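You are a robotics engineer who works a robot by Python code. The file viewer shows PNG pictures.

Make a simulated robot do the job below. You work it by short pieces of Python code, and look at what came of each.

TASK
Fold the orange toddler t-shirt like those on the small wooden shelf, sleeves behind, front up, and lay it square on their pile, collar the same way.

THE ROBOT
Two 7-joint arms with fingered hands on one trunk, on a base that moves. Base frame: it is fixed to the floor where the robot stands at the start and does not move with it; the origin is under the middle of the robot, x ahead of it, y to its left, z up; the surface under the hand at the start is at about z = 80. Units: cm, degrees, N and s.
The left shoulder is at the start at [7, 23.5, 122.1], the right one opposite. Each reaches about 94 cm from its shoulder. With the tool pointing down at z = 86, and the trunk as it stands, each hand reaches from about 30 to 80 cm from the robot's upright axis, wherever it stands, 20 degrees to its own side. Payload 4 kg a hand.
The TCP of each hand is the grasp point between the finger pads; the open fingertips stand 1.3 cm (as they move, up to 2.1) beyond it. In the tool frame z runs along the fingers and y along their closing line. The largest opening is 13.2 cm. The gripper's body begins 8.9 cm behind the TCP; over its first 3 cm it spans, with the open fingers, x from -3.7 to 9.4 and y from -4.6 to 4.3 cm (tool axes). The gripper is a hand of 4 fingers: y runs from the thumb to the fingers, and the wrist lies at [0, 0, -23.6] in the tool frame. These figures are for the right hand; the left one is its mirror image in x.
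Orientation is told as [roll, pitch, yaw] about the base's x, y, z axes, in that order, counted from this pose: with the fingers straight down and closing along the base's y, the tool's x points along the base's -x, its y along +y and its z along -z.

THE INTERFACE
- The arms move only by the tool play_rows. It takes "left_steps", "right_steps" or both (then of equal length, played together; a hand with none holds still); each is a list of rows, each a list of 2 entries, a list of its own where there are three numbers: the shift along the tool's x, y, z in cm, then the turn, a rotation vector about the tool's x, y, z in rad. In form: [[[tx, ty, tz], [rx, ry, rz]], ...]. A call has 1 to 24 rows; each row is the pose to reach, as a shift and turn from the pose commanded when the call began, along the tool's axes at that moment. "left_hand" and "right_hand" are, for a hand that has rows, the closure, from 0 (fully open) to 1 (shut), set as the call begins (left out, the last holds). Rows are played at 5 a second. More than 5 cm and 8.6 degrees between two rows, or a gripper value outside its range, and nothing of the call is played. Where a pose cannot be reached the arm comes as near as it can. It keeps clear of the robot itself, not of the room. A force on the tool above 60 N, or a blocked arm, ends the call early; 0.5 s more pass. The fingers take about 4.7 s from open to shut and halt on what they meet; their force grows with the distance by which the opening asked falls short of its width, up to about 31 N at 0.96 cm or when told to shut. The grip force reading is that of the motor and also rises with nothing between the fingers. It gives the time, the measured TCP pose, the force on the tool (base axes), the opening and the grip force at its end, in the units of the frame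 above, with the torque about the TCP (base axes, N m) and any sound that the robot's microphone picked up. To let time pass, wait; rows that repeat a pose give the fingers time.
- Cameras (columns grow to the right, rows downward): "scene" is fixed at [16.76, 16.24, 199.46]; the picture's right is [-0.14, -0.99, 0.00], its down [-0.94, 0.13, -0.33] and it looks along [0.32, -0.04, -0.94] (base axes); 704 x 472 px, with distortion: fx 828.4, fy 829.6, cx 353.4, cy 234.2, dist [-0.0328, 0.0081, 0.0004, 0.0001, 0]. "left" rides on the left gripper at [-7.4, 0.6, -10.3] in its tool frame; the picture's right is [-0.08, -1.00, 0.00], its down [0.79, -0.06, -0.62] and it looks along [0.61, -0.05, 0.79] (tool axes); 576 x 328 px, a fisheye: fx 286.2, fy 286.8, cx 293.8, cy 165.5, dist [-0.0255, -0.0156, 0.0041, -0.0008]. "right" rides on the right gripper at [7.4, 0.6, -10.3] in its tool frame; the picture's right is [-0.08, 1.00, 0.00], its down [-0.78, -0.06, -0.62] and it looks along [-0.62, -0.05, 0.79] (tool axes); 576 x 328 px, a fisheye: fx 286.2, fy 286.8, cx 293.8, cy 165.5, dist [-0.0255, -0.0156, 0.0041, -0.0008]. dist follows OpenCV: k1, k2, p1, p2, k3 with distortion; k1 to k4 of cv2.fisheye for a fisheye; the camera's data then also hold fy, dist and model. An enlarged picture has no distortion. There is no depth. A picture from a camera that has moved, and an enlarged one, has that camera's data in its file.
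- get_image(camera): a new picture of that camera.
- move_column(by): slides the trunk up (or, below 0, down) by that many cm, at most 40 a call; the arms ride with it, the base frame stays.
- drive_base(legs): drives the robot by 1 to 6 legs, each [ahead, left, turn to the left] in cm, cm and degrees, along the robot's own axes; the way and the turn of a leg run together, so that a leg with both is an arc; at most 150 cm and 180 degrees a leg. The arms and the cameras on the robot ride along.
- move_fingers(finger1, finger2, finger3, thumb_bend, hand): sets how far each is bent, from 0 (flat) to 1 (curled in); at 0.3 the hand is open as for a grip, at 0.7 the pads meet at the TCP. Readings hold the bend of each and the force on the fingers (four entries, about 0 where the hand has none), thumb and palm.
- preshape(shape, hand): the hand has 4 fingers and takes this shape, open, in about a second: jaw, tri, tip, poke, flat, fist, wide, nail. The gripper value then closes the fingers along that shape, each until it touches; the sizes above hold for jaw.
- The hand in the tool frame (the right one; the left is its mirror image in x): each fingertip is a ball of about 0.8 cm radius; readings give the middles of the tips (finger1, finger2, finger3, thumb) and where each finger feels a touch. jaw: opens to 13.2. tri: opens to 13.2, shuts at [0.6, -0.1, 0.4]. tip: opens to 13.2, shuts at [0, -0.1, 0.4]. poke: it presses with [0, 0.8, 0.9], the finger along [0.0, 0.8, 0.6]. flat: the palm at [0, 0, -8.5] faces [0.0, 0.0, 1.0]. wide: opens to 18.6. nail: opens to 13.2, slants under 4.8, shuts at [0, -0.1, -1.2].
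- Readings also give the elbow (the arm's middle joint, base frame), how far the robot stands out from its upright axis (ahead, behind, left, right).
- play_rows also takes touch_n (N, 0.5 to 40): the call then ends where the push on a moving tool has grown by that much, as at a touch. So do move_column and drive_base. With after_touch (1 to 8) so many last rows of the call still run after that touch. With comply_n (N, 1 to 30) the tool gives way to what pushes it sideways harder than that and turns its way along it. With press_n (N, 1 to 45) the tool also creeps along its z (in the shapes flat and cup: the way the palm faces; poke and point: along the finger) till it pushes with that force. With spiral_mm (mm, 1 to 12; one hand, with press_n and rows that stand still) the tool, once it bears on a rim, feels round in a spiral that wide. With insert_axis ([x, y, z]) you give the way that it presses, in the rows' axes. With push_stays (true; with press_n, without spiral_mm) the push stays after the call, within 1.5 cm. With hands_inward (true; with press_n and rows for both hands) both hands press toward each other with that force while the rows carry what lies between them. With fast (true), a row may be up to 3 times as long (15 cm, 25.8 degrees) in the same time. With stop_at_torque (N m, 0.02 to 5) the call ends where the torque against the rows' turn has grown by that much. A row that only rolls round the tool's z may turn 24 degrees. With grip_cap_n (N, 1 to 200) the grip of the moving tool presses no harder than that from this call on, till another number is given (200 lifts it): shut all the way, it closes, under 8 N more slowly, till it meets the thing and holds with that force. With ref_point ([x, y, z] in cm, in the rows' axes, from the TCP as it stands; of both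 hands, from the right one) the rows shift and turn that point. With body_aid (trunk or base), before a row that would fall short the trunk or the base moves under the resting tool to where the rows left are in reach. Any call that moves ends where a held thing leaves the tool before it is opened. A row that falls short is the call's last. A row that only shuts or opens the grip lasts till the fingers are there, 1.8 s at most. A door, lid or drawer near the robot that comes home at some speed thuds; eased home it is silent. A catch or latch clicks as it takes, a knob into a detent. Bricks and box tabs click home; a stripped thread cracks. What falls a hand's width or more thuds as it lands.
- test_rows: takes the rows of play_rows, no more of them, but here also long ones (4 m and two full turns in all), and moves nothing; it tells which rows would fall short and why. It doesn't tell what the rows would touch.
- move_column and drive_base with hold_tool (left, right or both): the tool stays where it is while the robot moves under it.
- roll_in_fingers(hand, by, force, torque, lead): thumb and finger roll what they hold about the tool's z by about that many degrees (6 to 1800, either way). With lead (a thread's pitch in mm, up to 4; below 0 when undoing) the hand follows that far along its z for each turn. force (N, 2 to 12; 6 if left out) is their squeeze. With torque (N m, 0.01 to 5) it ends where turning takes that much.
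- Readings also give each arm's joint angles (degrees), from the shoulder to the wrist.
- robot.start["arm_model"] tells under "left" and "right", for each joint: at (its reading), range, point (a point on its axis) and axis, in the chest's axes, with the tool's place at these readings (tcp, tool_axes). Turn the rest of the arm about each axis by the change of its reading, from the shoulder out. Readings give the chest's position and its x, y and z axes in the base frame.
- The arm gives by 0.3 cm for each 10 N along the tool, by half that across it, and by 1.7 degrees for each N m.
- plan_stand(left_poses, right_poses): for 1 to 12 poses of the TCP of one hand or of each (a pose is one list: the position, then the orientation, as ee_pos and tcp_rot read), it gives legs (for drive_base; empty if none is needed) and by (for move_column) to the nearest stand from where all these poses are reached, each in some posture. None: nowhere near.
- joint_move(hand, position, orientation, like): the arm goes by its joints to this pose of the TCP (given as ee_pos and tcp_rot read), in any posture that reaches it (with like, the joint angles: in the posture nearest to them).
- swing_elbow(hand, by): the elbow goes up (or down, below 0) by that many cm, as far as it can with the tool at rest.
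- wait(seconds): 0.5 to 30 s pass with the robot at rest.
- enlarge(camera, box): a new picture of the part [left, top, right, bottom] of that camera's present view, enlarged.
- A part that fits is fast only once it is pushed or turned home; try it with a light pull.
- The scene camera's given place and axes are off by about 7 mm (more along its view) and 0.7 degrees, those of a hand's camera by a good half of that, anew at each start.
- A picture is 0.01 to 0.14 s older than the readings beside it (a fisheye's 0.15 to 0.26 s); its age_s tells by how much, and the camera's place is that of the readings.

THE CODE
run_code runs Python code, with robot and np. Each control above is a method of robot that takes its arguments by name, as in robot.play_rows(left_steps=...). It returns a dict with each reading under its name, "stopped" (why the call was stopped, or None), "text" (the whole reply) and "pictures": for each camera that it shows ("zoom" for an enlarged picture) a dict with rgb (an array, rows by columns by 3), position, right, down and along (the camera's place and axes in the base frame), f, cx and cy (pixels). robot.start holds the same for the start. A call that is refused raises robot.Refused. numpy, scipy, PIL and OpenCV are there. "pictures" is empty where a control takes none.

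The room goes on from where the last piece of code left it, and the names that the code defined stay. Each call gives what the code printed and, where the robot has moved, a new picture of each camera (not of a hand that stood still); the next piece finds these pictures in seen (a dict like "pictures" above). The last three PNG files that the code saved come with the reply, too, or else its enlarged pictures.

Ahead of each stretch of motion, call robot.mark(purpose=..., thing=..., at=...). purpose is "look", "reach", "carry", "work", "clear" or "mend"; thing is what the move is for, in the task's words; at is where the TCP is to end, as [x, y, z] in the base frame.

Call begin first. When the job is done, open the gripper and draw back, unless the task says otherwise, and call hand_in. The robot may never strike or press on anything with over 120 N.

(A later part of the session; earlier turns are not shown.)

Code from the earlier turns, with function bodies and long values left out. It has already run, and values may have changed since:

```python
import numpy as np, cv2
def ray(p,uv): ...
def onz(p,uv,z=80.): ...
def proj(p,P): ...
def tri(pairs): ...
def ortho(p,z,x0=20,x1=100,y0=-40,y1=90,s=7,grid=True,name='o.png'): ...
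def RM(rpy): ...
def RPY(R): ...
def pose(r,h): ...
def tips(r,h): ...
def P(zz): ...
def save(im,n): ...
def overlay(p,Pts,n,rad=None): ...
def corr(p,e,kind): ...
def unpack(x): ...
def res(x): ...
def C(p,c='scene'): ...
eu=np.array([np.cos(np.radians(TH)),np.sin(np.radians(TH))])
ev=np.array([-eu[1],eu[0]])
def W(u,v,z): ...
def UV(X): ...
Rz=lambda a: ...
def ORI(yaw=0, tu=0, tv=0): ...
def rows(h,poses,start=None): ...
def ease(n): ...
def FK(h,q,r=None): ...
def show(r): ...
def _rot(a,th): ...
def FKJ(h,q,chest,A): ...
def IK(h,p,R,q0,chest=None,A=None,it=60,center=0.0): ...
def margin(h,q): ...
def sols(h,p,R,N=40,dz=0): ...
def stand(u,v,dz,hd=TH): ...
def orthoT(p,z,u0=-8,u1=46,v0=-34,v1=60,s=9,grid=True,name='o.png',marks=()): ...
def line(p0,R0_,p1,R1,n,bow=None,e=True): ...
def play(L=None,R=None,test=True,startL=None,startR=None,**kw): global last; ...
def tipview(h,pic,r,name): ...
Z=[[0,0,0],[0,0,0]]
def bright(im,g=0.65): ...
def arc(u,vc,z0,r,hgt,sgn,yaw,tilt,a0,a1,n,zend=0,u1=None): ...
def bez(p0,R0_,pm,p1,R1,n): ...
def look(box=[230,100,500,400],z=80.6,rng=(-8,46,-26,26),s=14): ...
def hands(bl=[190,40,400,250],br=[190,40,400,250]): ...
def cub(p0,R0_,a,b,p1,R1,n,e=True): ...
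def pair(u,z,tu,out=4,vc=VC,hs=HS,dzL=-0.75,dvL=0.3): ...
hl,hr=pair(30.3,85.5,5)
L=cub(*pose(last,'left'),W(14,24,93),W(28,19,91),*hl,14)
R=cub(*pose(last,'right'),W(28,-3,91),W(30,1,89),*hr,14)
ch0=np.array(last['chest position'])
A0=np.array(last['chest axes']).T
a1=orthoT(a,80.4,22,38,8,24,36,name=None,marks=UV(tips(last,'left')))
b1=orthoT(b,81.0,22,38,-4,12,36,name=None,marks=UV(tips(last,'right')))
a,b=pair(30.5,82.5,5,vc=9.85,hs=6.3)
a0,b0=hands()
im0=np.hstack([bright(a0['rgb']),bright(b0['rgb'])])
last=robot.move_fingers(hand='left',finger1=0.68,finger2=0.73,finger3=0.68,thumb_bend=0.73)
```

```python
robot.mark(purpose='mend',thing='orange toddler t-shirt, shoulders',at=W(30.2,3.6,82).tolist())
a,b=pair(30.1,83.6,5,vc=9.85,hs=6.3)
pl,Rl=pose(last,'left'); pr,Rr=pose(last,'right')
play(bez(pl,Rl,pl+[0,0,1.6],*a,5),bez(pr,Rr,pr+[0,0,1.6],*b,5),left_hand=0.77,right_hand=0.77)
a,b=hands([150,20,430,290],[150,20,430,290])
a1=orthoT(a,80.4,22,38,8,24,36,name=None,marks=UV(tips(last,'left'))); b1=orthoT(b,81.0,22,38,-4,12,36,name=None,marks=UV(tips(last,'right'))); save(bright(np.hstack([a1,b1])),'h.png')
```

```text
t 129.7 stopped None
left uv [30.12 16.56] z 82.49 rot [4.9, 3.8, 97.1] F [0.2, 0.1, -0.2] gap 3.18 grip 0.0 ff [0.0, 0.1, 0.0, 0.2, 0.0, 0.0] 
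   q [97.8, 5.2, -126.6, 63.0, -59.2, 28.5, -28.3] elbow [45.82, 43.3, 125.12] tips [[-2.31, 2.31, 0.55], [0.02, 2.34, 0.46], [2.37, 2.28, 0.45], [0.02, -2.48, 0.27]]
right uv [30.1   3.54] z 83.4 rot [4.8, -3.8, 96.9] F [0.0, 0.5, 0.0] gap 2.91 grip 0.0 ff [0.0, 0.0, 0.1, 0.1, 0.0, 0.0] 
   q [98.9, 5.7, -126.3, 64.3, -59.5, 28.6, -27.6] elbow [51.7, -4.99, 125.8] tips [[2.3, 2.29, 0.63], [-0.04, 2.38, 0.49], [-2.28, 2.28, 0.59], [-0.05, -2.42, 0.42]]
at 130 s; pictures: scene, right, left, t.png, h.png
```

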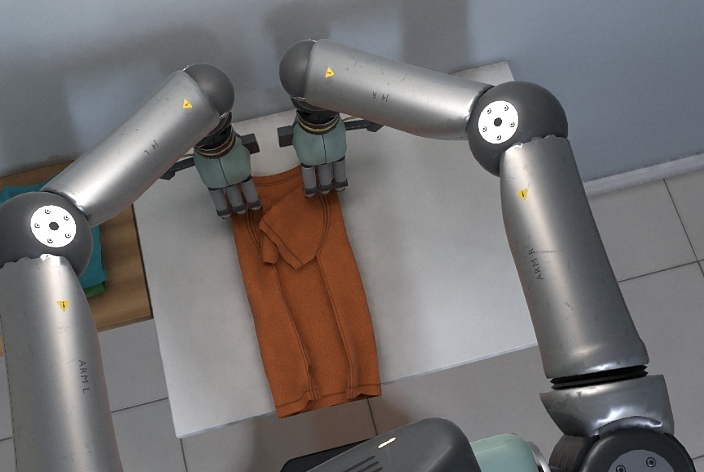

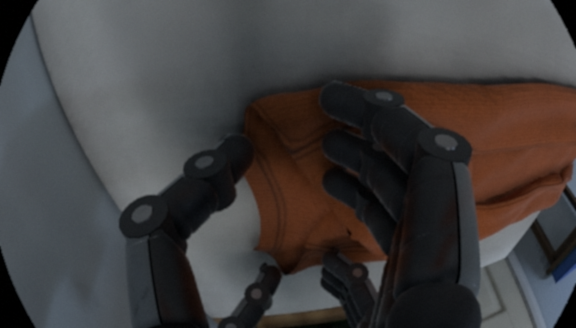

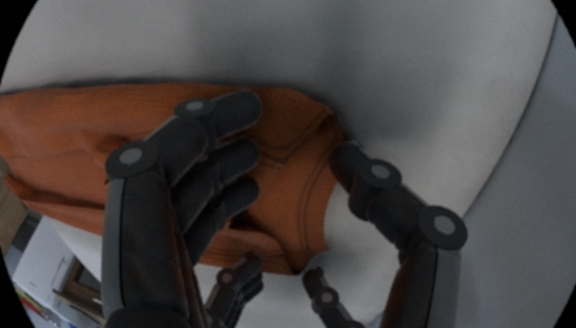

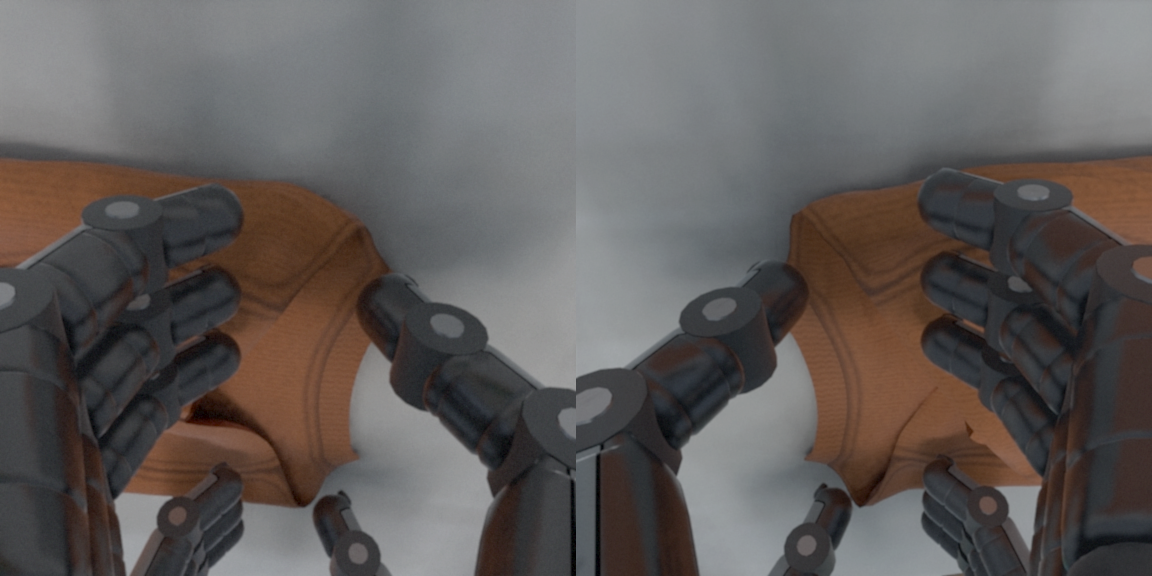

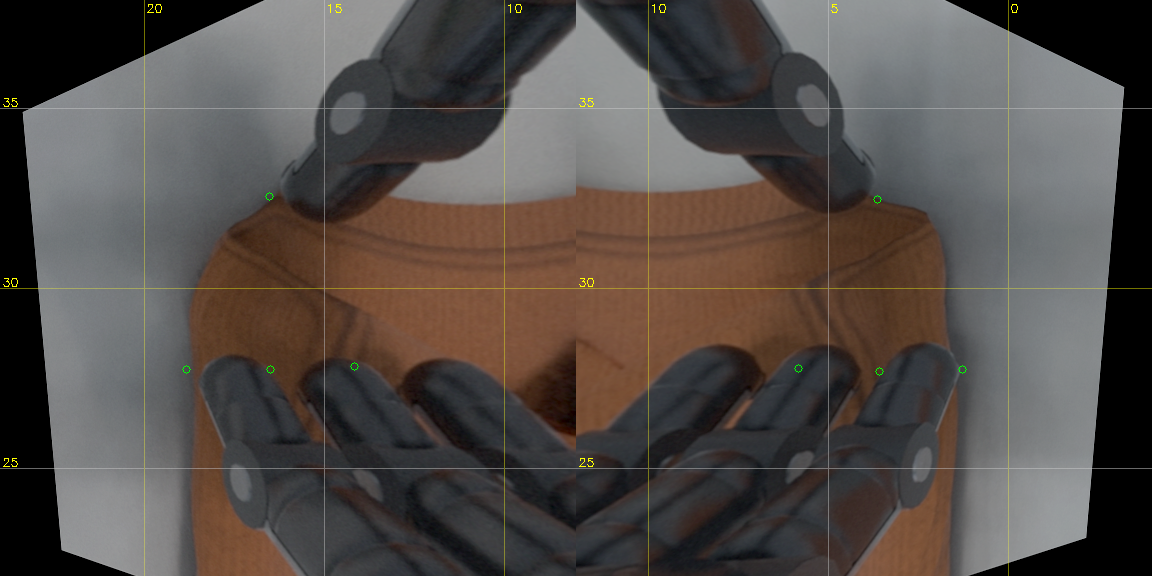

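```python
a,b=pair(29.45,82.4,4,vc=9.8,hs=6.2)
play(line(*pose(last,'left'),*a,3),line(*pose(last,'right'),*b,3))
last=robot.play_rows(left_steps=[Z]*5,right_steps=[Z]*5,press_n=9); show(last); print(last['left_moment'],last['right_moment'])
def tiltrows(h,deg,n,hold):
    p,R_=pose(last,h); ax=np.r_[ev,0]
    return [[[0,0,0],(R_.T@ax*np.radians(deg)*min(1,(i+1)/n)).tolist()] for i in range(n+hold)]
last=robot.play_rows(left_steps=tiltrows('left',5,4,2),right_steps=tiltrows('right',5,4,2),left_hand=0.93,right_hand=0.93,press_n=9); show(last)
hands();
```

```text
t 130.5 stopped None
left uv [29.42 16.21] z 81.69 rot [3.8, 4.0, 97.0] F [0.2, 0.2, 0.0] gap 3.18 grip 0.1 ff [0.0, 0.0, 0.1, 0.0, 0.0, 0.0] 
   q [97.4, 6.6, -125.5, 66.4, -58.1, 25.0, -26.6] elbow [45.68, 44.1, 124.91] tips [[-2.31, 2.31, 0.55], [0.02, 2.34, 0.46], [2.37, 2.28, 0.45], [0.02, -2.48, 0.27]]
right uv [29.4   3.62] z 82.35 rot [4.2, -4.1, 96.4] F [0.2, 0.4, 0.4] gap 2.91 grip 0.1 ff [0.1, 0.0, 0.1, 0.0, 0.1, 0.0] 
   q [98.1, 7.1, -125.4, 67.0, -58.5, 25.7, -25.9] elbow [51.82, -5.9, 125.4] tips [[2.33, 2.28, 0.53], [-0.04, 2.38, 0.49], [-2.28, 2.28, 0.59], [-0.05, -2.42, 0.42]]
t 132.0 stopped None
left uv [29.51 16.23] z 81.26 rot [3.7, 4.0, 97.1] F [0.2, -0.1, 10.8] gap 2.96 grip 0.0 ff [0.0, 0.1, 0.1, 0.0, 0.0, 0.1] 
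   q [96.6, 6.1, -125.9, 65.1, -57.8, 25.1, -26.9] elbow [45.7, 43.8, 124.41] tips [[-2.31, 2.31, 0.55], [0.02, 2.29, 0.61], [2.37, 2.28, 0.45], [0.03, -2.39, 0.42]]
right uv [29.42  3.65] z 82.07 rot [3.9, -4.1, 96.4] F [0.7, 0.0, 9.1] gap 3.1 grip 0.0 ff [0.1, 0.0, 0.0, 0.0, 0.4, 0.0] 
   q [97.6, 6.8, -125.6, 66.4, -58.2, 25.4, -26.1] elbow [51.81, -5.7, 125.09] tips [[2.33, 2.28, 0.53], [-0.04, 2.38, 0.49], [-2.28, 2.28, 0.59], [0.01, -2.5, 0.29]]
[0.07, 0.1, 0.02] [-0.08, -0.1, 0.03]
t 133.7 stopped None
left uv [29.39 16.18] z 81.11 rot [8.7, 4.3, 97.2] F [0.1, 0.1, 8.3] gap 0.72 grip 2.5 ff [0.1, 0.0, 0.1, 0.0, 0.0, 0.0] 
   q [95.2, 2.2, -128.4, 56.7, -60.0, 34.0, -31.1] elbow [46.08, 41.5, 123.5] tips [[-2.32, 0.64, 0.32], [-0.03, 1.25, 0.49], [2.34, 0.59, 0.39], [0.03, -0.76, 0.13]]
right uv [29.4   3.76] z 81.88 rot [9.0, -4.3, 96.1] F [-0.6, 0.0, 9.4] gap 0.75 grip 3.1 ff [0.0, 0.0, 0.1, 0.0, 0.0, 0.0] 
   q [96.2, 2.8, -128.2, 57.7, -60.5, 34.4, -30.2] elbow [51.59, -3.29, 124.11] tips [[2.32, 0.71, 0.31], [-0.02, 1.23, 0.54], [-2.37, 0.77, 0.37], [0.04, -0.86, 0.08]]
at 134 s; pictures: scene, right, left, t.png
```

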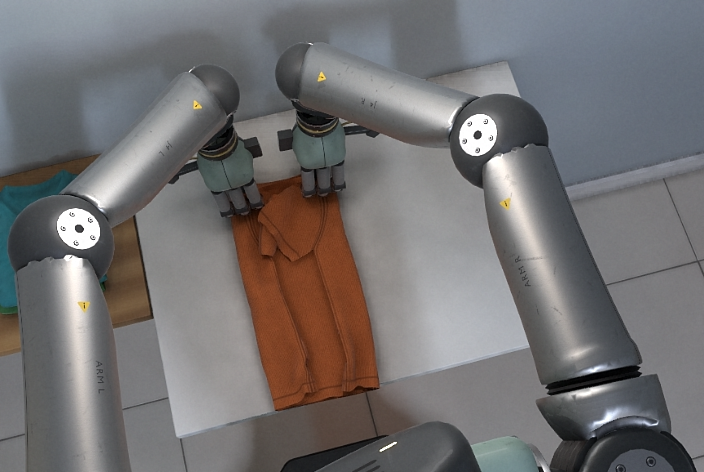

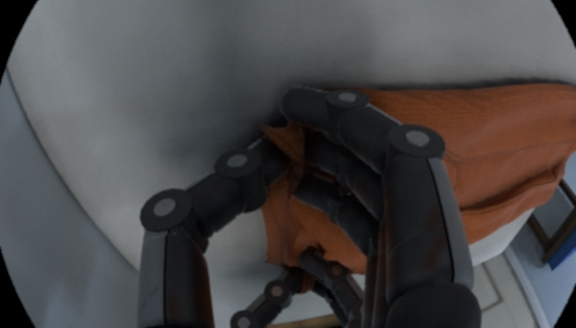

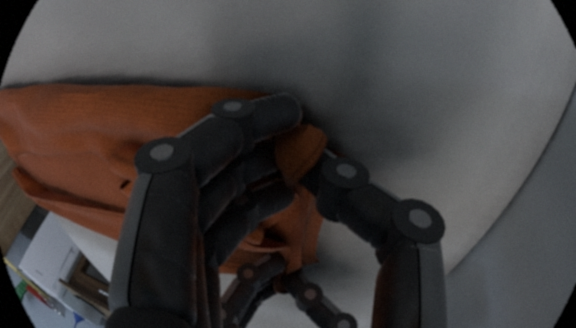

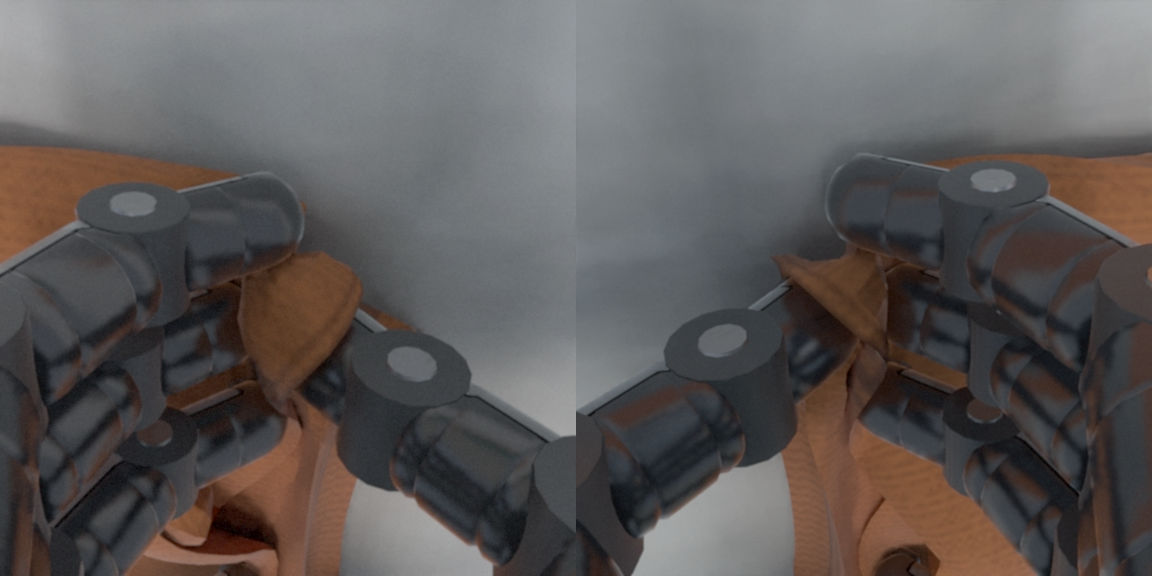

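```python
last=robot.move_fingers(hand='right',finger1=0.69,finger2=0.73,finger3=0.69,thumb_bend=0.73)
last=robot.move_fingers(hand='left',finger1=0.69,finger2=0.73,finger3=0.69,thumb_bend=0.73); show(last)
robot.mark(purpose='work',thing='orange toddler t-shirt, fold it in half',at=W(1.5,3.6,84).tolist())
def pairpath(ctrl,tu0,tu1,n,out=4,vc=9.8,hs=6.2,e=True,dvL=0.25):
    ctrl=[np.array(c,float) for c in ctrl]; Ls=[];Rs=[]
    from math import comb
    k=len(ctrl)-1
    for s in (ease(n) if e else np.arange(1,n+1)/n):
        q=sum(comb(k,i)*s**i*(1-s)**(k-i)*c for i,c in enumerate(ctrl)); a,b=pair(q[0],q[1],tu0+(tu1-tu0)*s,out,vc,hs,dvL=dvL); Ls.append(a); Rs.append(b)
    return Ls,Rs
L,R=pairpath([(29.4,82.1),(31,83),(34,83.5),(32.5,86.5)],9,0,9)
play(L,R)
look([200,120,470,420],rng=(-10,44,-14,30)); hands([130,0,450,328],[130,0,450,328]);
```

```text
t 136.0 stopped None
left uv [29.48 16.19] z 81.18 rot [8.6, 4.2, 97.3] F [0.9, -0.2, 9.6] gap 1.34 grip 0.1 ff [0.0, 0.0, 0.0, 0.0, 0.0, 0.0] 
   q [95.3, 2.1, -128.5, 56.6, -60.1, 34.0, -31.1] elbow [46.08, 41.5, 123.5] tips [[-2.24, 0.85, 0.53], [0.01, 1.12, 0.47], [2.39, 0.92, 0.52], [-0.07, -0.77, 0.21]]
right uv [29.44  3.77] z 81.93 rot [8.9, -4.3, 96.1] F [-0.3, 0.1, 9.7] gap 1.33 grip 0.0 ff [0.0, 0.1, 0.0, 0.1, 0.1, 0.0] 
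   q [96.2, 2.8, -128.1, 57.7, -60.5, 34.3, -30.1] elbow [51.59, -3.29, 124.11] tips [[2.35, 0.91, 0.37], [-0.02, 1.23, 0.54], [-2.35, 0.87, 0.5], [-0.01, -0.77, 0.15]]
t 138.3 stopped None
left uv [32.36 16.26] z 85.32 rot [0.3, 3.8, 96.6] F [-0.1, -0.4, 0.0] gap 1.38 grip 0.1 ff [0.0, 0.1, 0.0, 0.0, 0.1, 0.0] 
   q [100.5, 5.8, -125.2, 64.1, -59.2, 25.7, -28.2] elbow [45.5, 43.6, 126.81] tips [[-2.24, 0.85, 0.53], [0.01, 1.12, 0.47], [2.35, 0.99, 0.52], [-0.07, -0.77, 0.21]]
right uv [32.42  3.59] z 86.07 rot [0.0, -3.7, 96.9] F [-0.3, 0.6, -0.3] gap 1.38 grip 0.0 ff [0.1, 0.0, 0.1, 0.1, 0.0, 0.0] 
   q [101.5, 6.5, -125.0, 65.3, -59.5, 25.6, -27.2] elbow [51.6, -5.49, 127.41] tips [[2.33, 0.93, 0.48], [-0.02, 1.12, 0.5], [-2.29, 0.99, 0.47], [-0.05, -0.8, 0.18]]
at 138 s; pictures: scene, right, left, o.png, t.png
```

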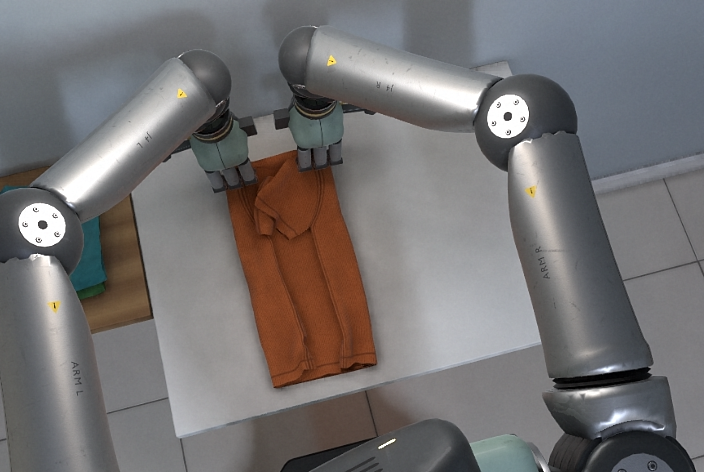

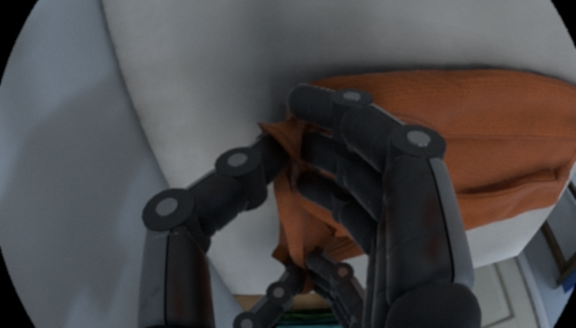

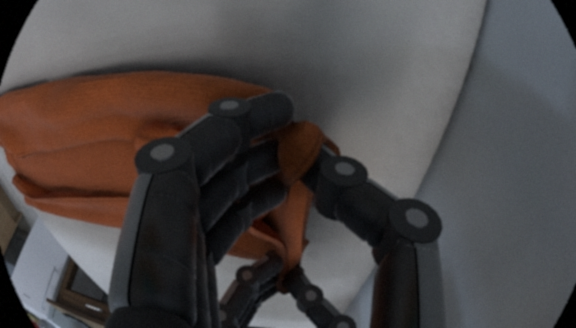

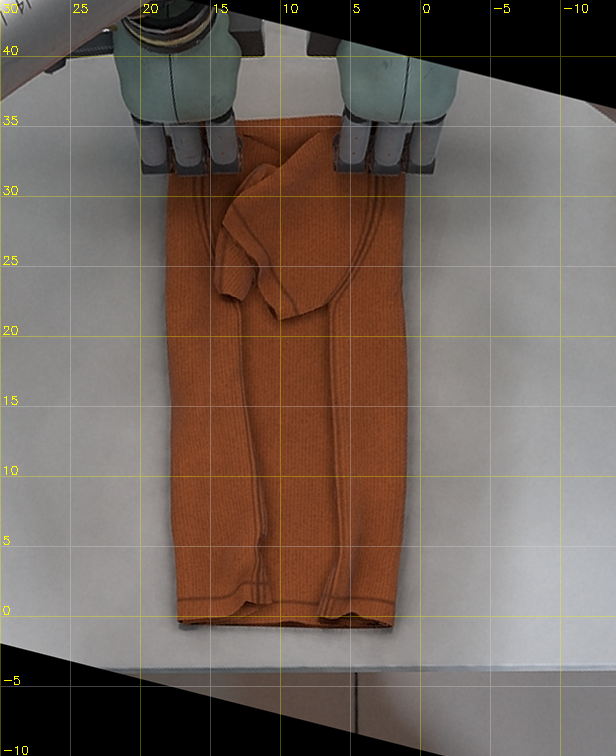

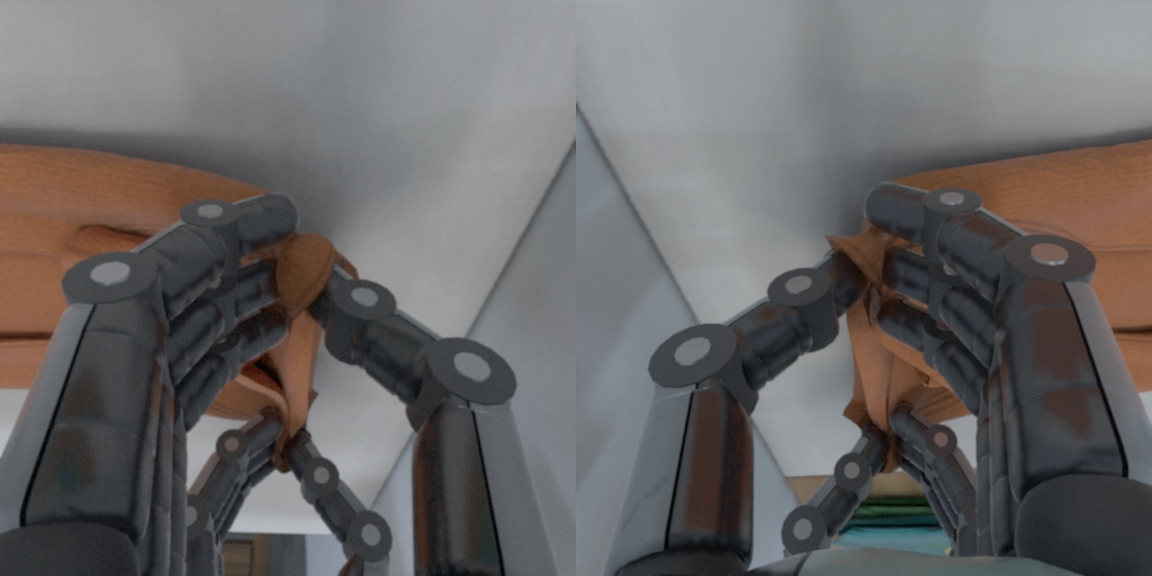

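```python
L,R=pairpath([(32.4,86.1),(27,97),(7,98.5),(3.6,84.2)],0,-15,22,vc=9.65,hs=6.25)
play(L,R)
look([200,120,470,420],rng=(-10,34,-10,30),s=16); hands([60,0,450,328],[130,0,520,328]);
```

```text
t 143.1 stopped None
left uv [ 3.56 16.1 ] z 83.46 rot [-15.1, 3.8, 96.4] F [-0.1, -0.6, 0.4] gap 1.38 grip 0.0 ff [0.0, 0.1, 0.1, 0.0, 0.0, 0.1] 
   q [101.8, 12.6, -121.1, 136.5, -65.5, -26.8, 28.8] elbow [44.6, 47.5, 127.7] tips [[-2.24, 0.85, 0.53], [0.01, 0.94, 0.5], [2.35, 0.99, 0.52], [-0.07, -0.77, 0.21]]
right uv [3.52 3.35] z 84.24 rot [-14.8, -4.2, 97.5] F [-0.1, 0.9, -0.1] gap 1.39 grip 0.1 ff [0.0, 0.0, 0.1, 0.1, 0.0, 0.0] 
   q [103.5, 13.7, -121.1, 137.9, -64.8, -25.9, 29.1] elbow [51.4, -9.78, 128.69] tips [[2.33, 0.93, 0.48], [-0.02, 1.12, 0.5], [-2.29, 0.99, 0.47], [-0.05, -0.8, 0.18]]
at 143 s; pictures: scene, right, left, o.png, t.png
```

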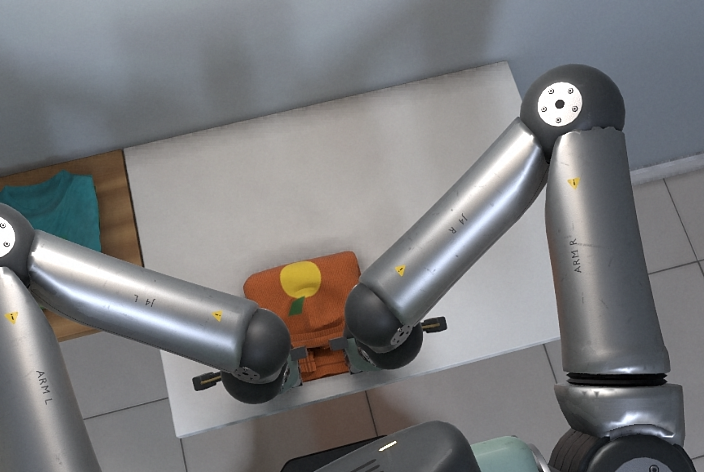

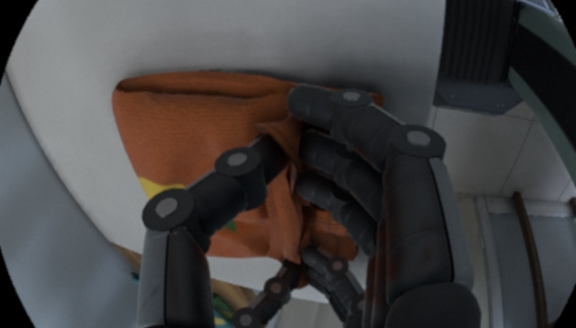

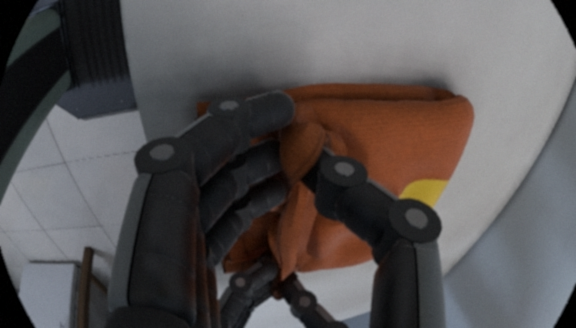

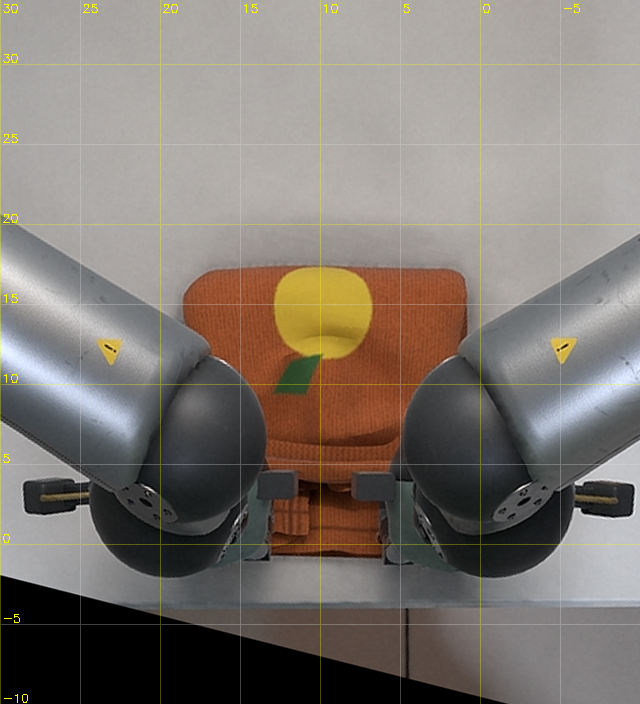

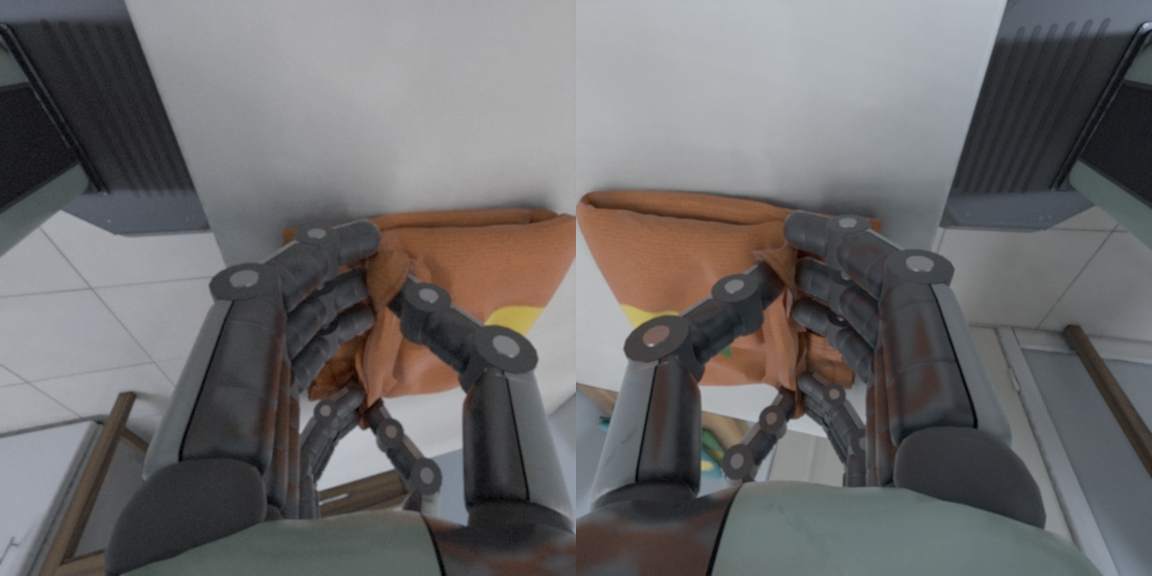

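```python
robot.mark(purpose='clear',thing='orange toddler t-shirt, shoulders',at=W(0,0,91).tolist())
L,R=pairpath([(3.55,84.2),(-4.0,84.3)],-15,1,12,vc=9.65,hs=6.25,e=False)
L+=cub(*L[-1],W(-4.6,16.5,86),W(-1,22,91),W(5,25,93),ORI(100,0,0),9)
R+=cub(*R[-1],W(-4.6,3.0,86.5),W(-2,0,91),W(3,-3,93),ORI(75,0,0),9)
play(L,R,left_hand=0.84,right_hand=0.84)
look([200,180,470,420],rng=(-10,26,-8,28),s=18); hands([0,0,400,328],[180,0,576,328]);
```

```text
t 148.2 stopped None
left uv [ 5.01 25.05] z 92.91 rot [0.1, 0.4, 106.9] F [0.1, 0.1, 0.0] gap 2.08 grip 0.1 ff [0.0, 0.0, 0.1, 0.0, 0.1, 0.0] 
   q [116.4, 36.4, -115.6, 136.8, -68.1, 7.6, 17.0] elbow [36.01, 59.89, 134.2] tips [[-2.34, 1.83, 0.6], [-0.02, 1.84, 0.49], [2.24, 1.88, 0.47], [-0.05, -2.12, 0.4]]
right uv [ 2.99 -2.98] z 93.03 rot [-0.1, 0.0, 81.9] F [-0.3, 0.4, -0.4] gap 2.08 grip 0.1 ff [0.0, 0.0, 0.0, 0.1, 0.0, 0.1] 
   q [115.9, 31.8, -113.3, 139.5, -67.8, 7.3, 29.9] elbow [47.4, -20.6, 134.7] tips [[2.22, 1.79, 0.6], [0.03, 1.78, 0.52], [-2.3, 1.76, 0.52], [-0.02, -1.99, 0.39]]
at 148 s; pictures: scene, right, left, o.png, t.png
```

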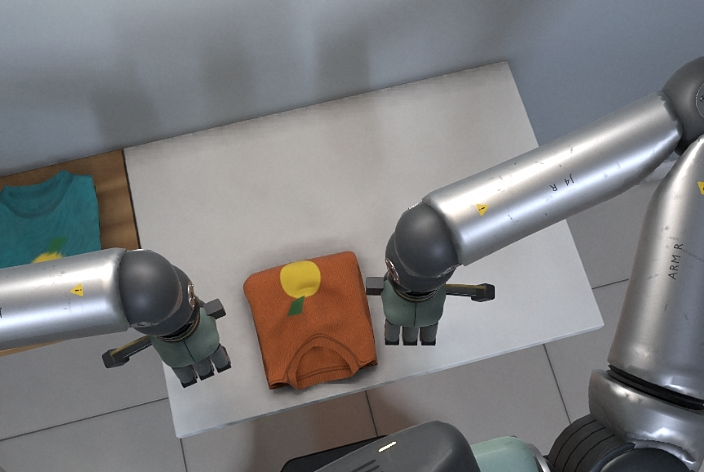

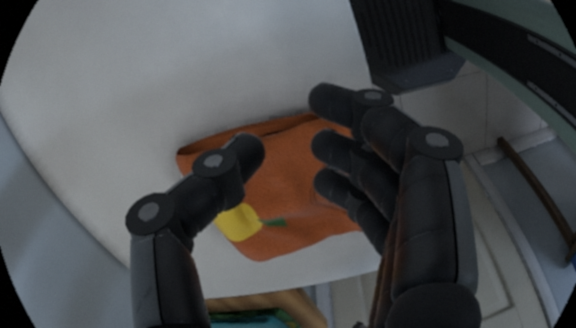

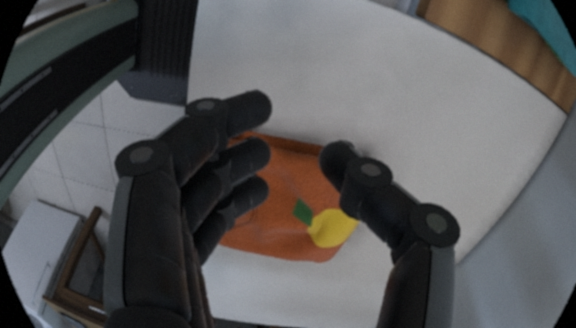

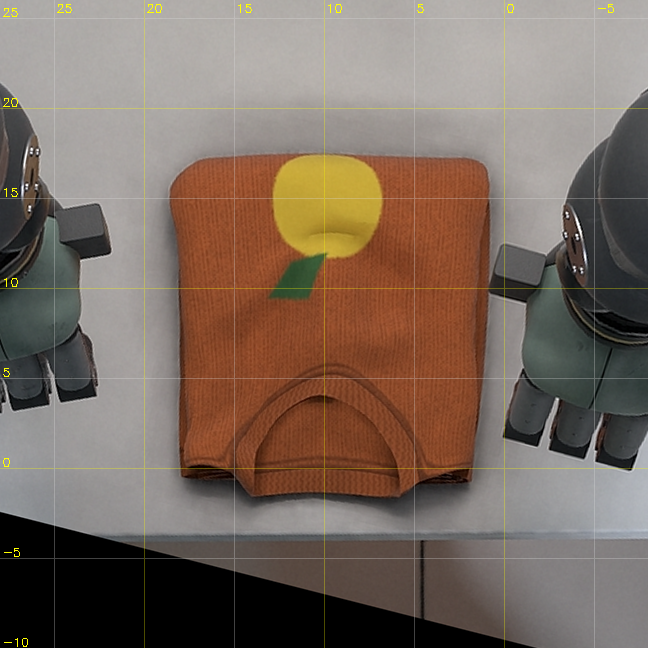

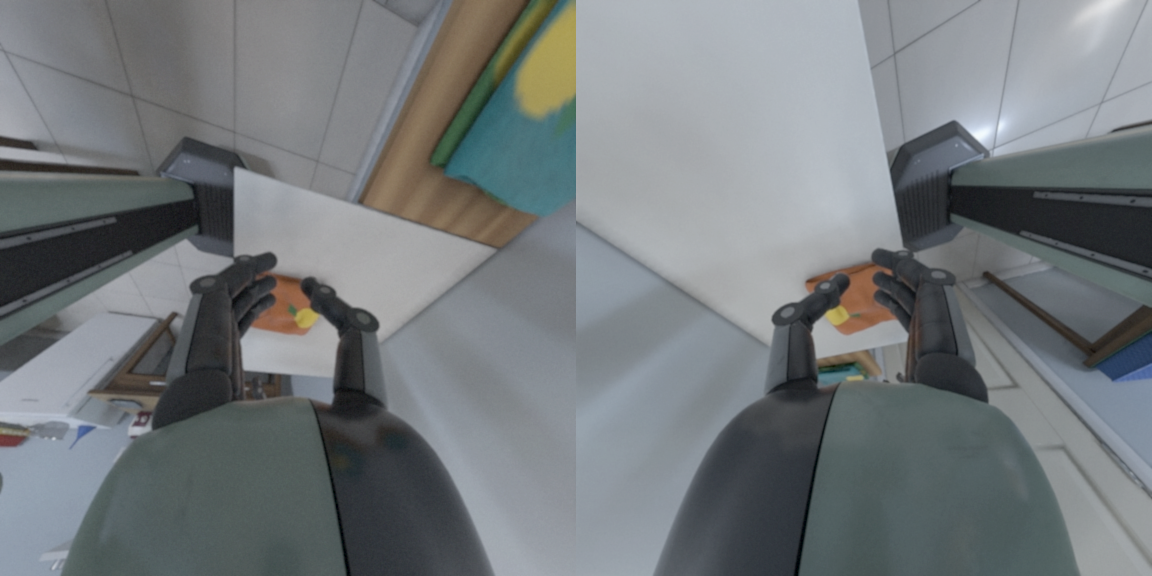

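```python
c=P(robot.enlarge(camera='scene',box=[225,240,400,400])); save(bright(c['rgb'],0.8),'c.png')
a,b=hands([195,110,385,280],[160,90,380,275])
def rot_path(c0,c1,z,y0,y1,n):
    return [(W(*(np.array(c0)+(np.array(c1)-c0)*s),z),ORI(y0+(y1-y0)*s)) for s in np.arange(1,n+1)/n]
for y0 in (0,90):
    seq=[(W(8,9.6,86),ORI(y0)),(W(8,9.6,82.8),ORI(y0))]+rot_path((8,9.6),(18,11),82.8,y0,y0+180,4)
    print(y0,robot.test_rows(right_steps=rows('right',seq))['text'])
```

```text
0 every row is in reach
right fingertips at the last pose, as now bent (base frame): [[59.1, 19.7, 82.3], [56.8, 19.4, 82.3], [54.5, 19.2, 82.3], [56.4, 23.2, 82.4]]
90 every row is in reach
right fingertips at the last pose, as now bent (base frame): [[58.1, 23.7, 82.3], [58.4, 21.4, 82.3], [58.6, 19.1, 82.3], [54.6, 21.0, 82.4]]
at 148 s; pictures: scene, c.png, t.png
```

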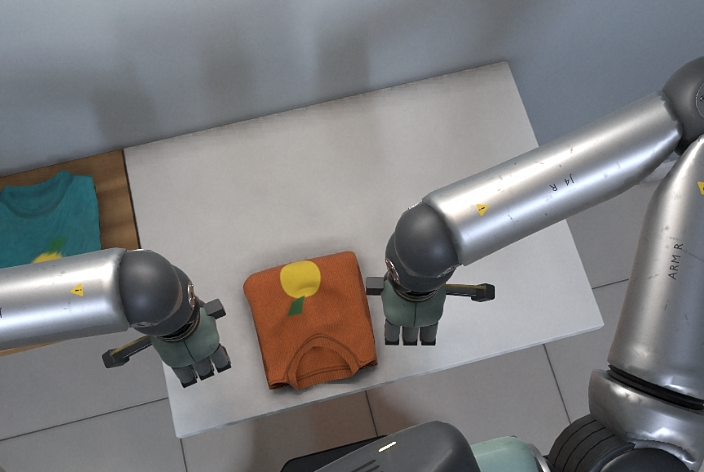

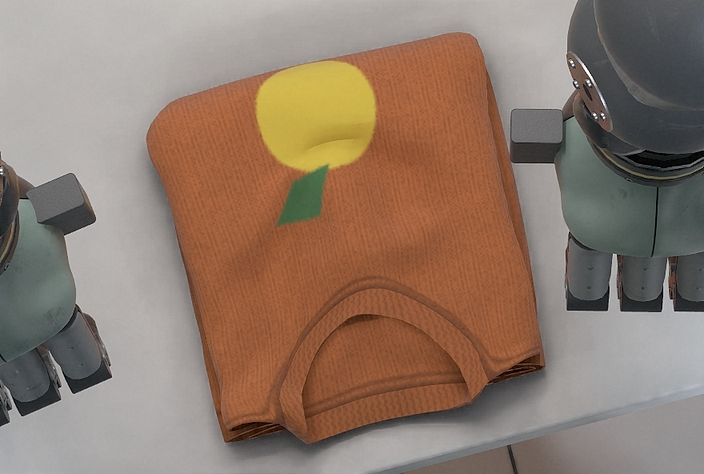

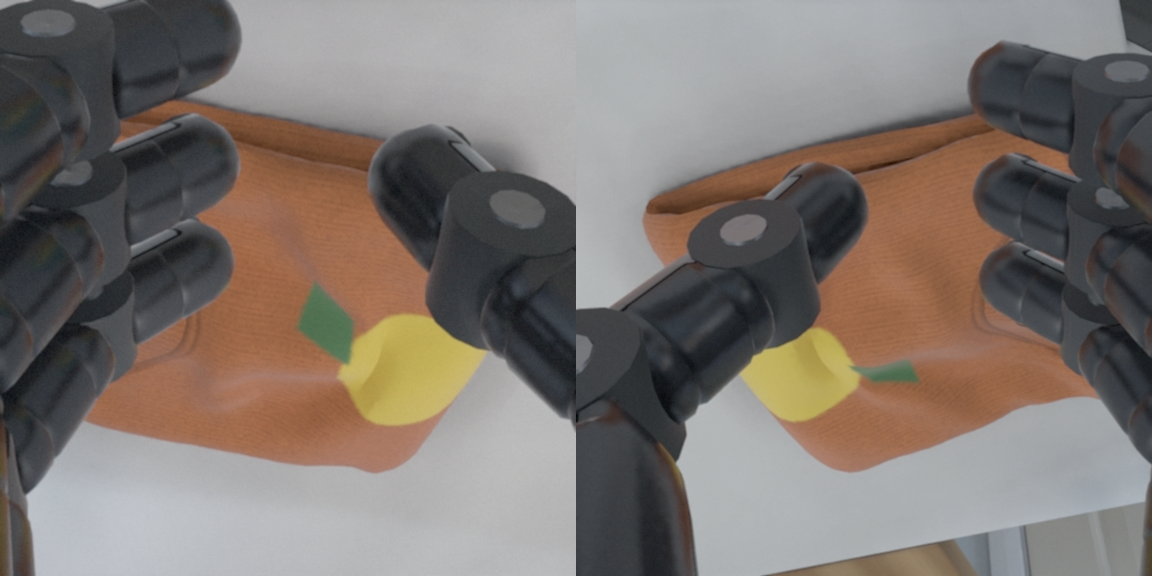

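```python
cc=C(c)
for nm,s_,l_,r_ in [('leaf base',(329,165),(350,365),(850,365)),('leaf tipL',(278,225),(317,283),(918,381)),('leaf tipR',(320,215),(299,325),(913,361)),('neck',(372,283),(200,320),(975,300))]:
    X,er=tri([(cc,s_),(a,l_),(b,(r_[0]-576,r_[1]))]); print(nm,UV(X),round(X[2],2),np.round(er,2))
```

```text
leaf base [11.03  9.8 ] 83.85 [0.09 0.27 0.34]
leaf tipL [ 8.94 12.89] 82.91 [0.12 0.31 0.39]
leaf tipR [ 8.68 10.92] 83.37 [0.08 0.25 0.2 ]
neck [5.09 9.21] 82.37 [0.08 0.21 0.28]
at 148 s; pictures: none, as the robot has not moved
```

```python
gR=W(7.8,9.65,84.0)
robot.mark(purpose='reach',thing='folded orange toddler t-shirt',at=W(7.8,9.65,82.4).tolist())
R=cub(*pose(last,'right'),W(5,3,92),W(7.8,9.65,89),gR,ORI(0,0,-1),14)
L=cub(*pose(last,'left'),W(10,30,93),W(18,34,93),W(22,33,92),ORI(180,0,8),14)
play(L,R,right_hand=0.22,left_hand=0.72)
last=robot.play_rows(right_steps=[[[0,0,0.3*min(i+1,2)],[0,0,0]] for i in range(8)],press_n=5); show(last); print(last['right_moment'])
e=P(robot.enlarge(camera='right',box=[60,20,520,300])); save(bright(e['rgb']),'t.png')
look([200,180,470,420],rng=(-10,26,-8,28),s=18);
```

```text
t 152.2 stopped None
left uv [22.1  32.98] z 91.97 rot [8.0, 0.1, -173.4] F [0.0, 0.0, -0.1] gap 3.55 grip 0.1 ff [0.0, 0.0, 0.0, 0.0, 0.0, 0.0] 
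   q [109.6, 44.3, -116.8, 101.7, -67.8, 15.3, 56.6] elbow [34.12, 63.58, 129.92] tips [[-2.31, 2.61, 0.62], [0.13, 2.61, 0.42], [2.28, 2.6, 0.7], [-0.02, -2.74, 0.38]]
right uv [7.86 9.74] z 83.99 rot [1.1, 0.3, 6.5] F [-0.2, 0.2, 0.0] gap 10.27 grip 0.0 ff [0.0, 0.1, 0.0, 0.0, 0.0, 0.0] 
   q [98.2, 10.6, -111.8, 113.6, -67.0, -0.7, 102.0] elbow [51.8, -7.59, 126.1] tips [[2.31, 5.89, 0.66], [-0.03, 5.82, 0.55], [-2.31, 5.9, 0.6], [0.06, -5.95, 0.43]]
t 154.3 stopped None
left uv [22.09 32.98] z 91.98 rot [8.0, 0.1, -173.4] F [0.1, 0.1, -0.3] gap 3.55 grip 0.1 ff [0.0, 0.0, 0.0, 0.0, 0.1, 0.1] 
   q [109.6, 44.3, -116.8, 101.7, -67.8, 15.3, 56.6] elbow [34.12, 63.58, 129.92] tips [[-2.31, 2.61, 0.62], [0.13, 2.61, 0.42], [2.28, 2.6, 0.7], [-0.02, -2.74, 0.38]]
right uv [7.81 9.76] z 82.65 rot [1.1, 0.2, 6.5] F [0.1, 0.4, 2.5] gap 10.24 grip 0.0 ff [0.0, 0.1, 0.0, 0.0, 0.0, 0.0] 
   q [96.7, 10.1, -112.8, 112.6, -66.4, -2.2, 101.3] elbow [51.89, -7.3, 125.1] tips [[2.27, 5.88, 0.48], [-0.03, 5.82, 0.55], [-2.3, 6.01, 0.5], [0.02, -6.24, 0.33]]
[-0.09, -0.01, 0.0]
at 155 s; pictures: scene, right, left, t.png, o.png
```

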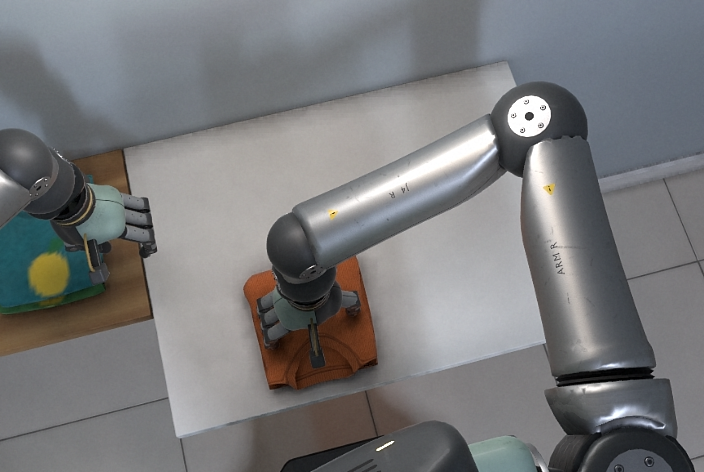

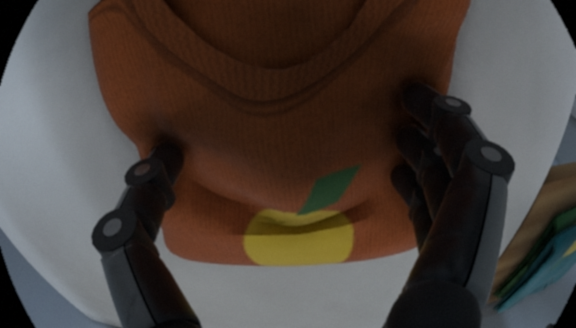

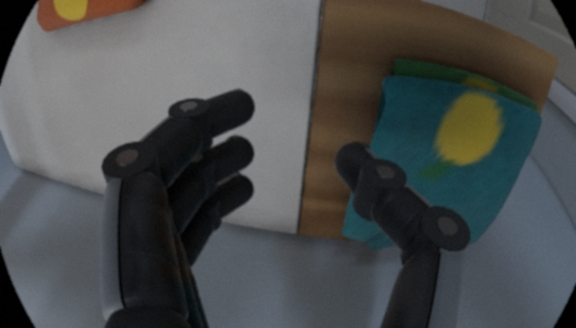

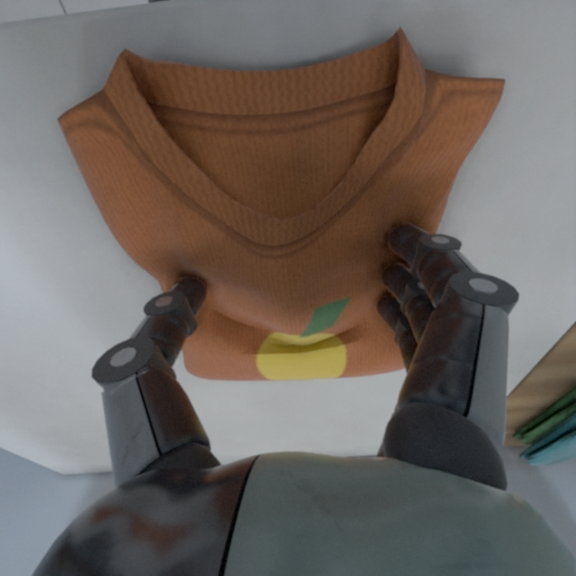

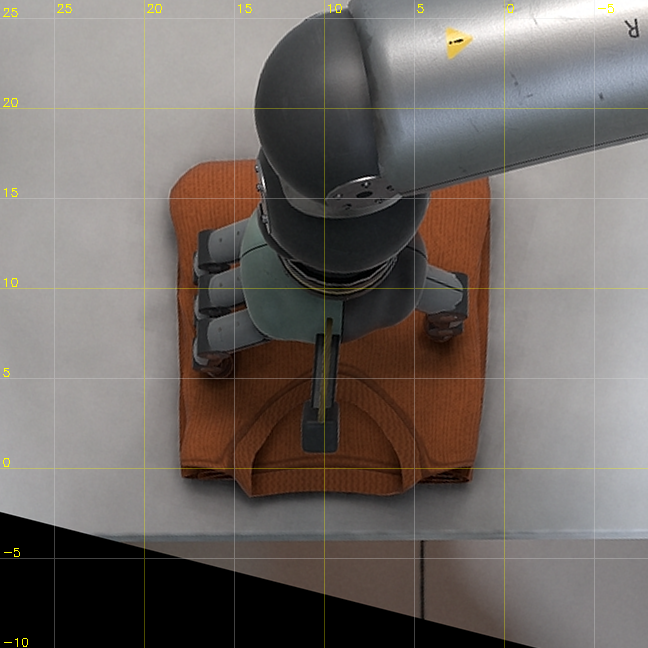

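```python
robot.mark(purpose='work',thing='folded orange toddler t-shirt, turn the collar toward the wall',at=W(17,10,82.5).tolist())
R=rot_path((7.8,9.75),(12,9.8),82.6,0,45,7)
play(None,R,press_n=4); print(last['right_moment'])
e=P(robot.enlarge(camera='right',box=[60,20,520,300])); save(bright(e['rgb']),'t.png')
look([200,160,470,420],rng=(-6,30,-8,28),s=18);
```

```text
t 156.5 stopped None
left uv [22.09 32.99] z 91.98 rot [8.0, 0.1, -173.4] F [0.1, 0.1, -0.1] gap 3.55 grip 0.0 ff [0.0, 0.0, 0.1, 0.0, 0.1, 0.0] 
   q [109.6, 44.3, -116.8, 101.7, -67.8, 15.3, 56.6] elbow [34.21, 63.6, 129.92] tips [[-2.31, 2.61, 0.62], [0.13, 2.61, 0.42], [2.28, 2.6, 0.7], [-0.02, -2.74, 0.38]]
right uv [12.01  9.83] z 82.55 rot [0.2, 0.1, 52.0] F [-0.4, 0.7, 3.3] gap 10.22 grip 0.1 ff [0.1, 0.0, 0.0, 0.1, 0.1, 0.0] 
   q [100.3, 7.6, -117.6, 104.9, -62.1, 3.4, 50.8] elbow [51.6, -5.99, 127.09] tips [[2.27, 5.88, 0.48], [-0.03, 5.82, 0.55], [-2.3, 6.01, 0.5], [0.02, -6.24, 0.33]]
[0.02, 0.03, -0.07]
at 156 s; pictures: scene, right, t.png, o.png
```

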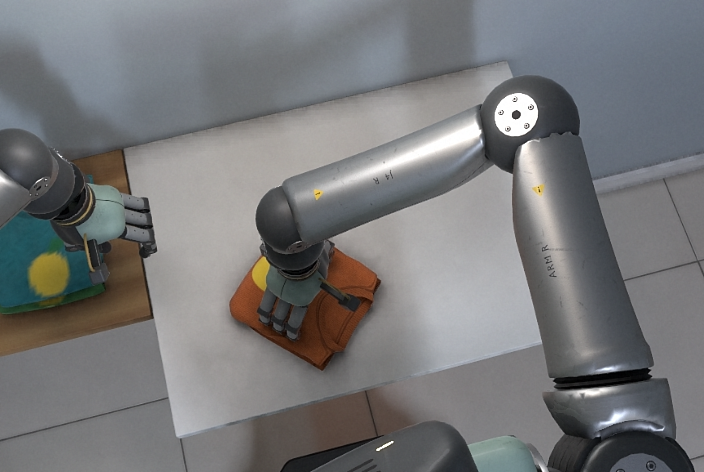

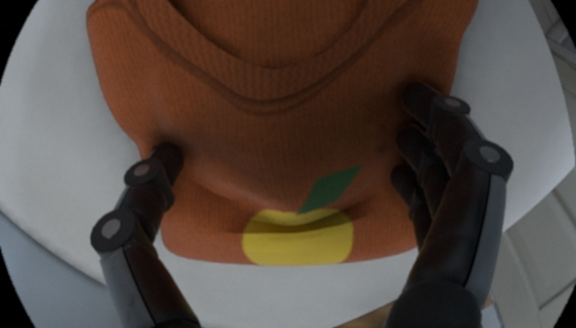

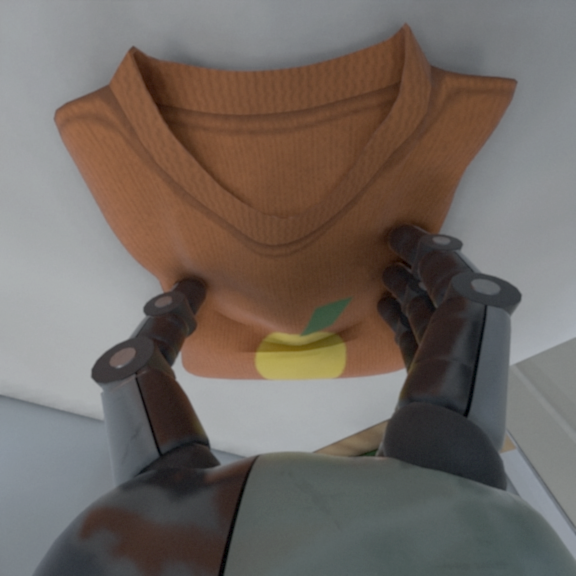

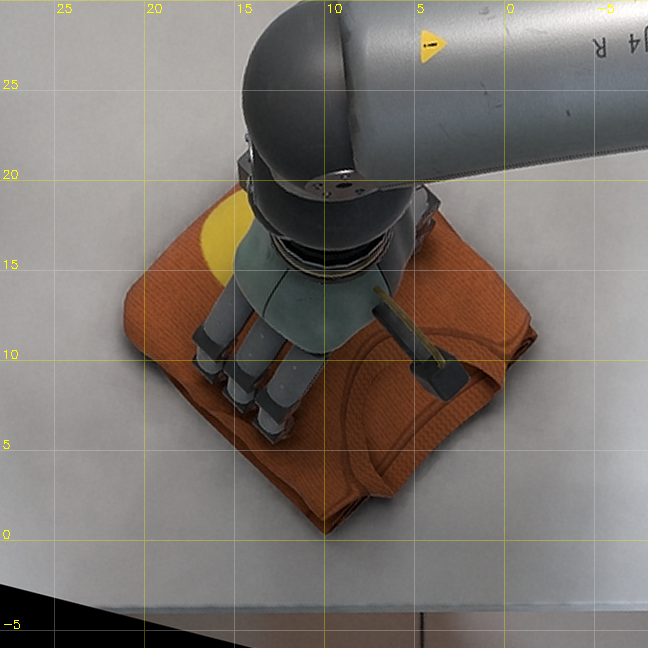

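```python
R=rot_path((12,9.83),(17,12),82.55,45,180,18)
play(None,R,press_n=3.5); print(last['right_moment'])
e=P(robot.enlarge(camera='right',box=[60,20,520,300])); save(bright(e['rgb']),'t.png')
look([180,140,450,400],rng=(0,36,-6,30),s=18);
```

```text
t 160.6 stopped None
left uv [22.08 32.97] z 91.99 rot [8.0, 0.1, -173.4] F [0.1, 0.1, -0.1] gap 3.55 grip 0.1 ff [0.1, 0.0, 0.0, 0.0, 0.0, 0.0] 
   q [109.6, 44.2, -116.8, 101.7, -67.8, 15.3, 56.7] elbow [34.21, 63.6, 129.92] tips [[-2.31, 2.61, 0.62], [0.13, 2.61, 0.42], [2.28, 2.6, 0.7], [-0.02, -2.74, 0.38]]
right uv [17.03 11.98] z 82.54 rot [0.3, 0.1, -173.4] F [-0.7, 0.0, 4.2] gap 10.35 grip 0.0 ff [0.0, 0.0, 0.1, 0.0, 0.0, 0.0] 
   q [111.6, -5.1, -135.1, 95.3, -41.9, 17.3, -80.2] elbow [49.11, 0.92, 132.91] tips [[2.27, 5.88, 0.48], [0.06, 5.91, 0.62], [-2.33, 6.0, 0.65], [-0.01, -6.04, 0.29]]
[-0.09, -0.08, -0.09]
at 161 s; pictures: scene, right, t.png, o.png
```

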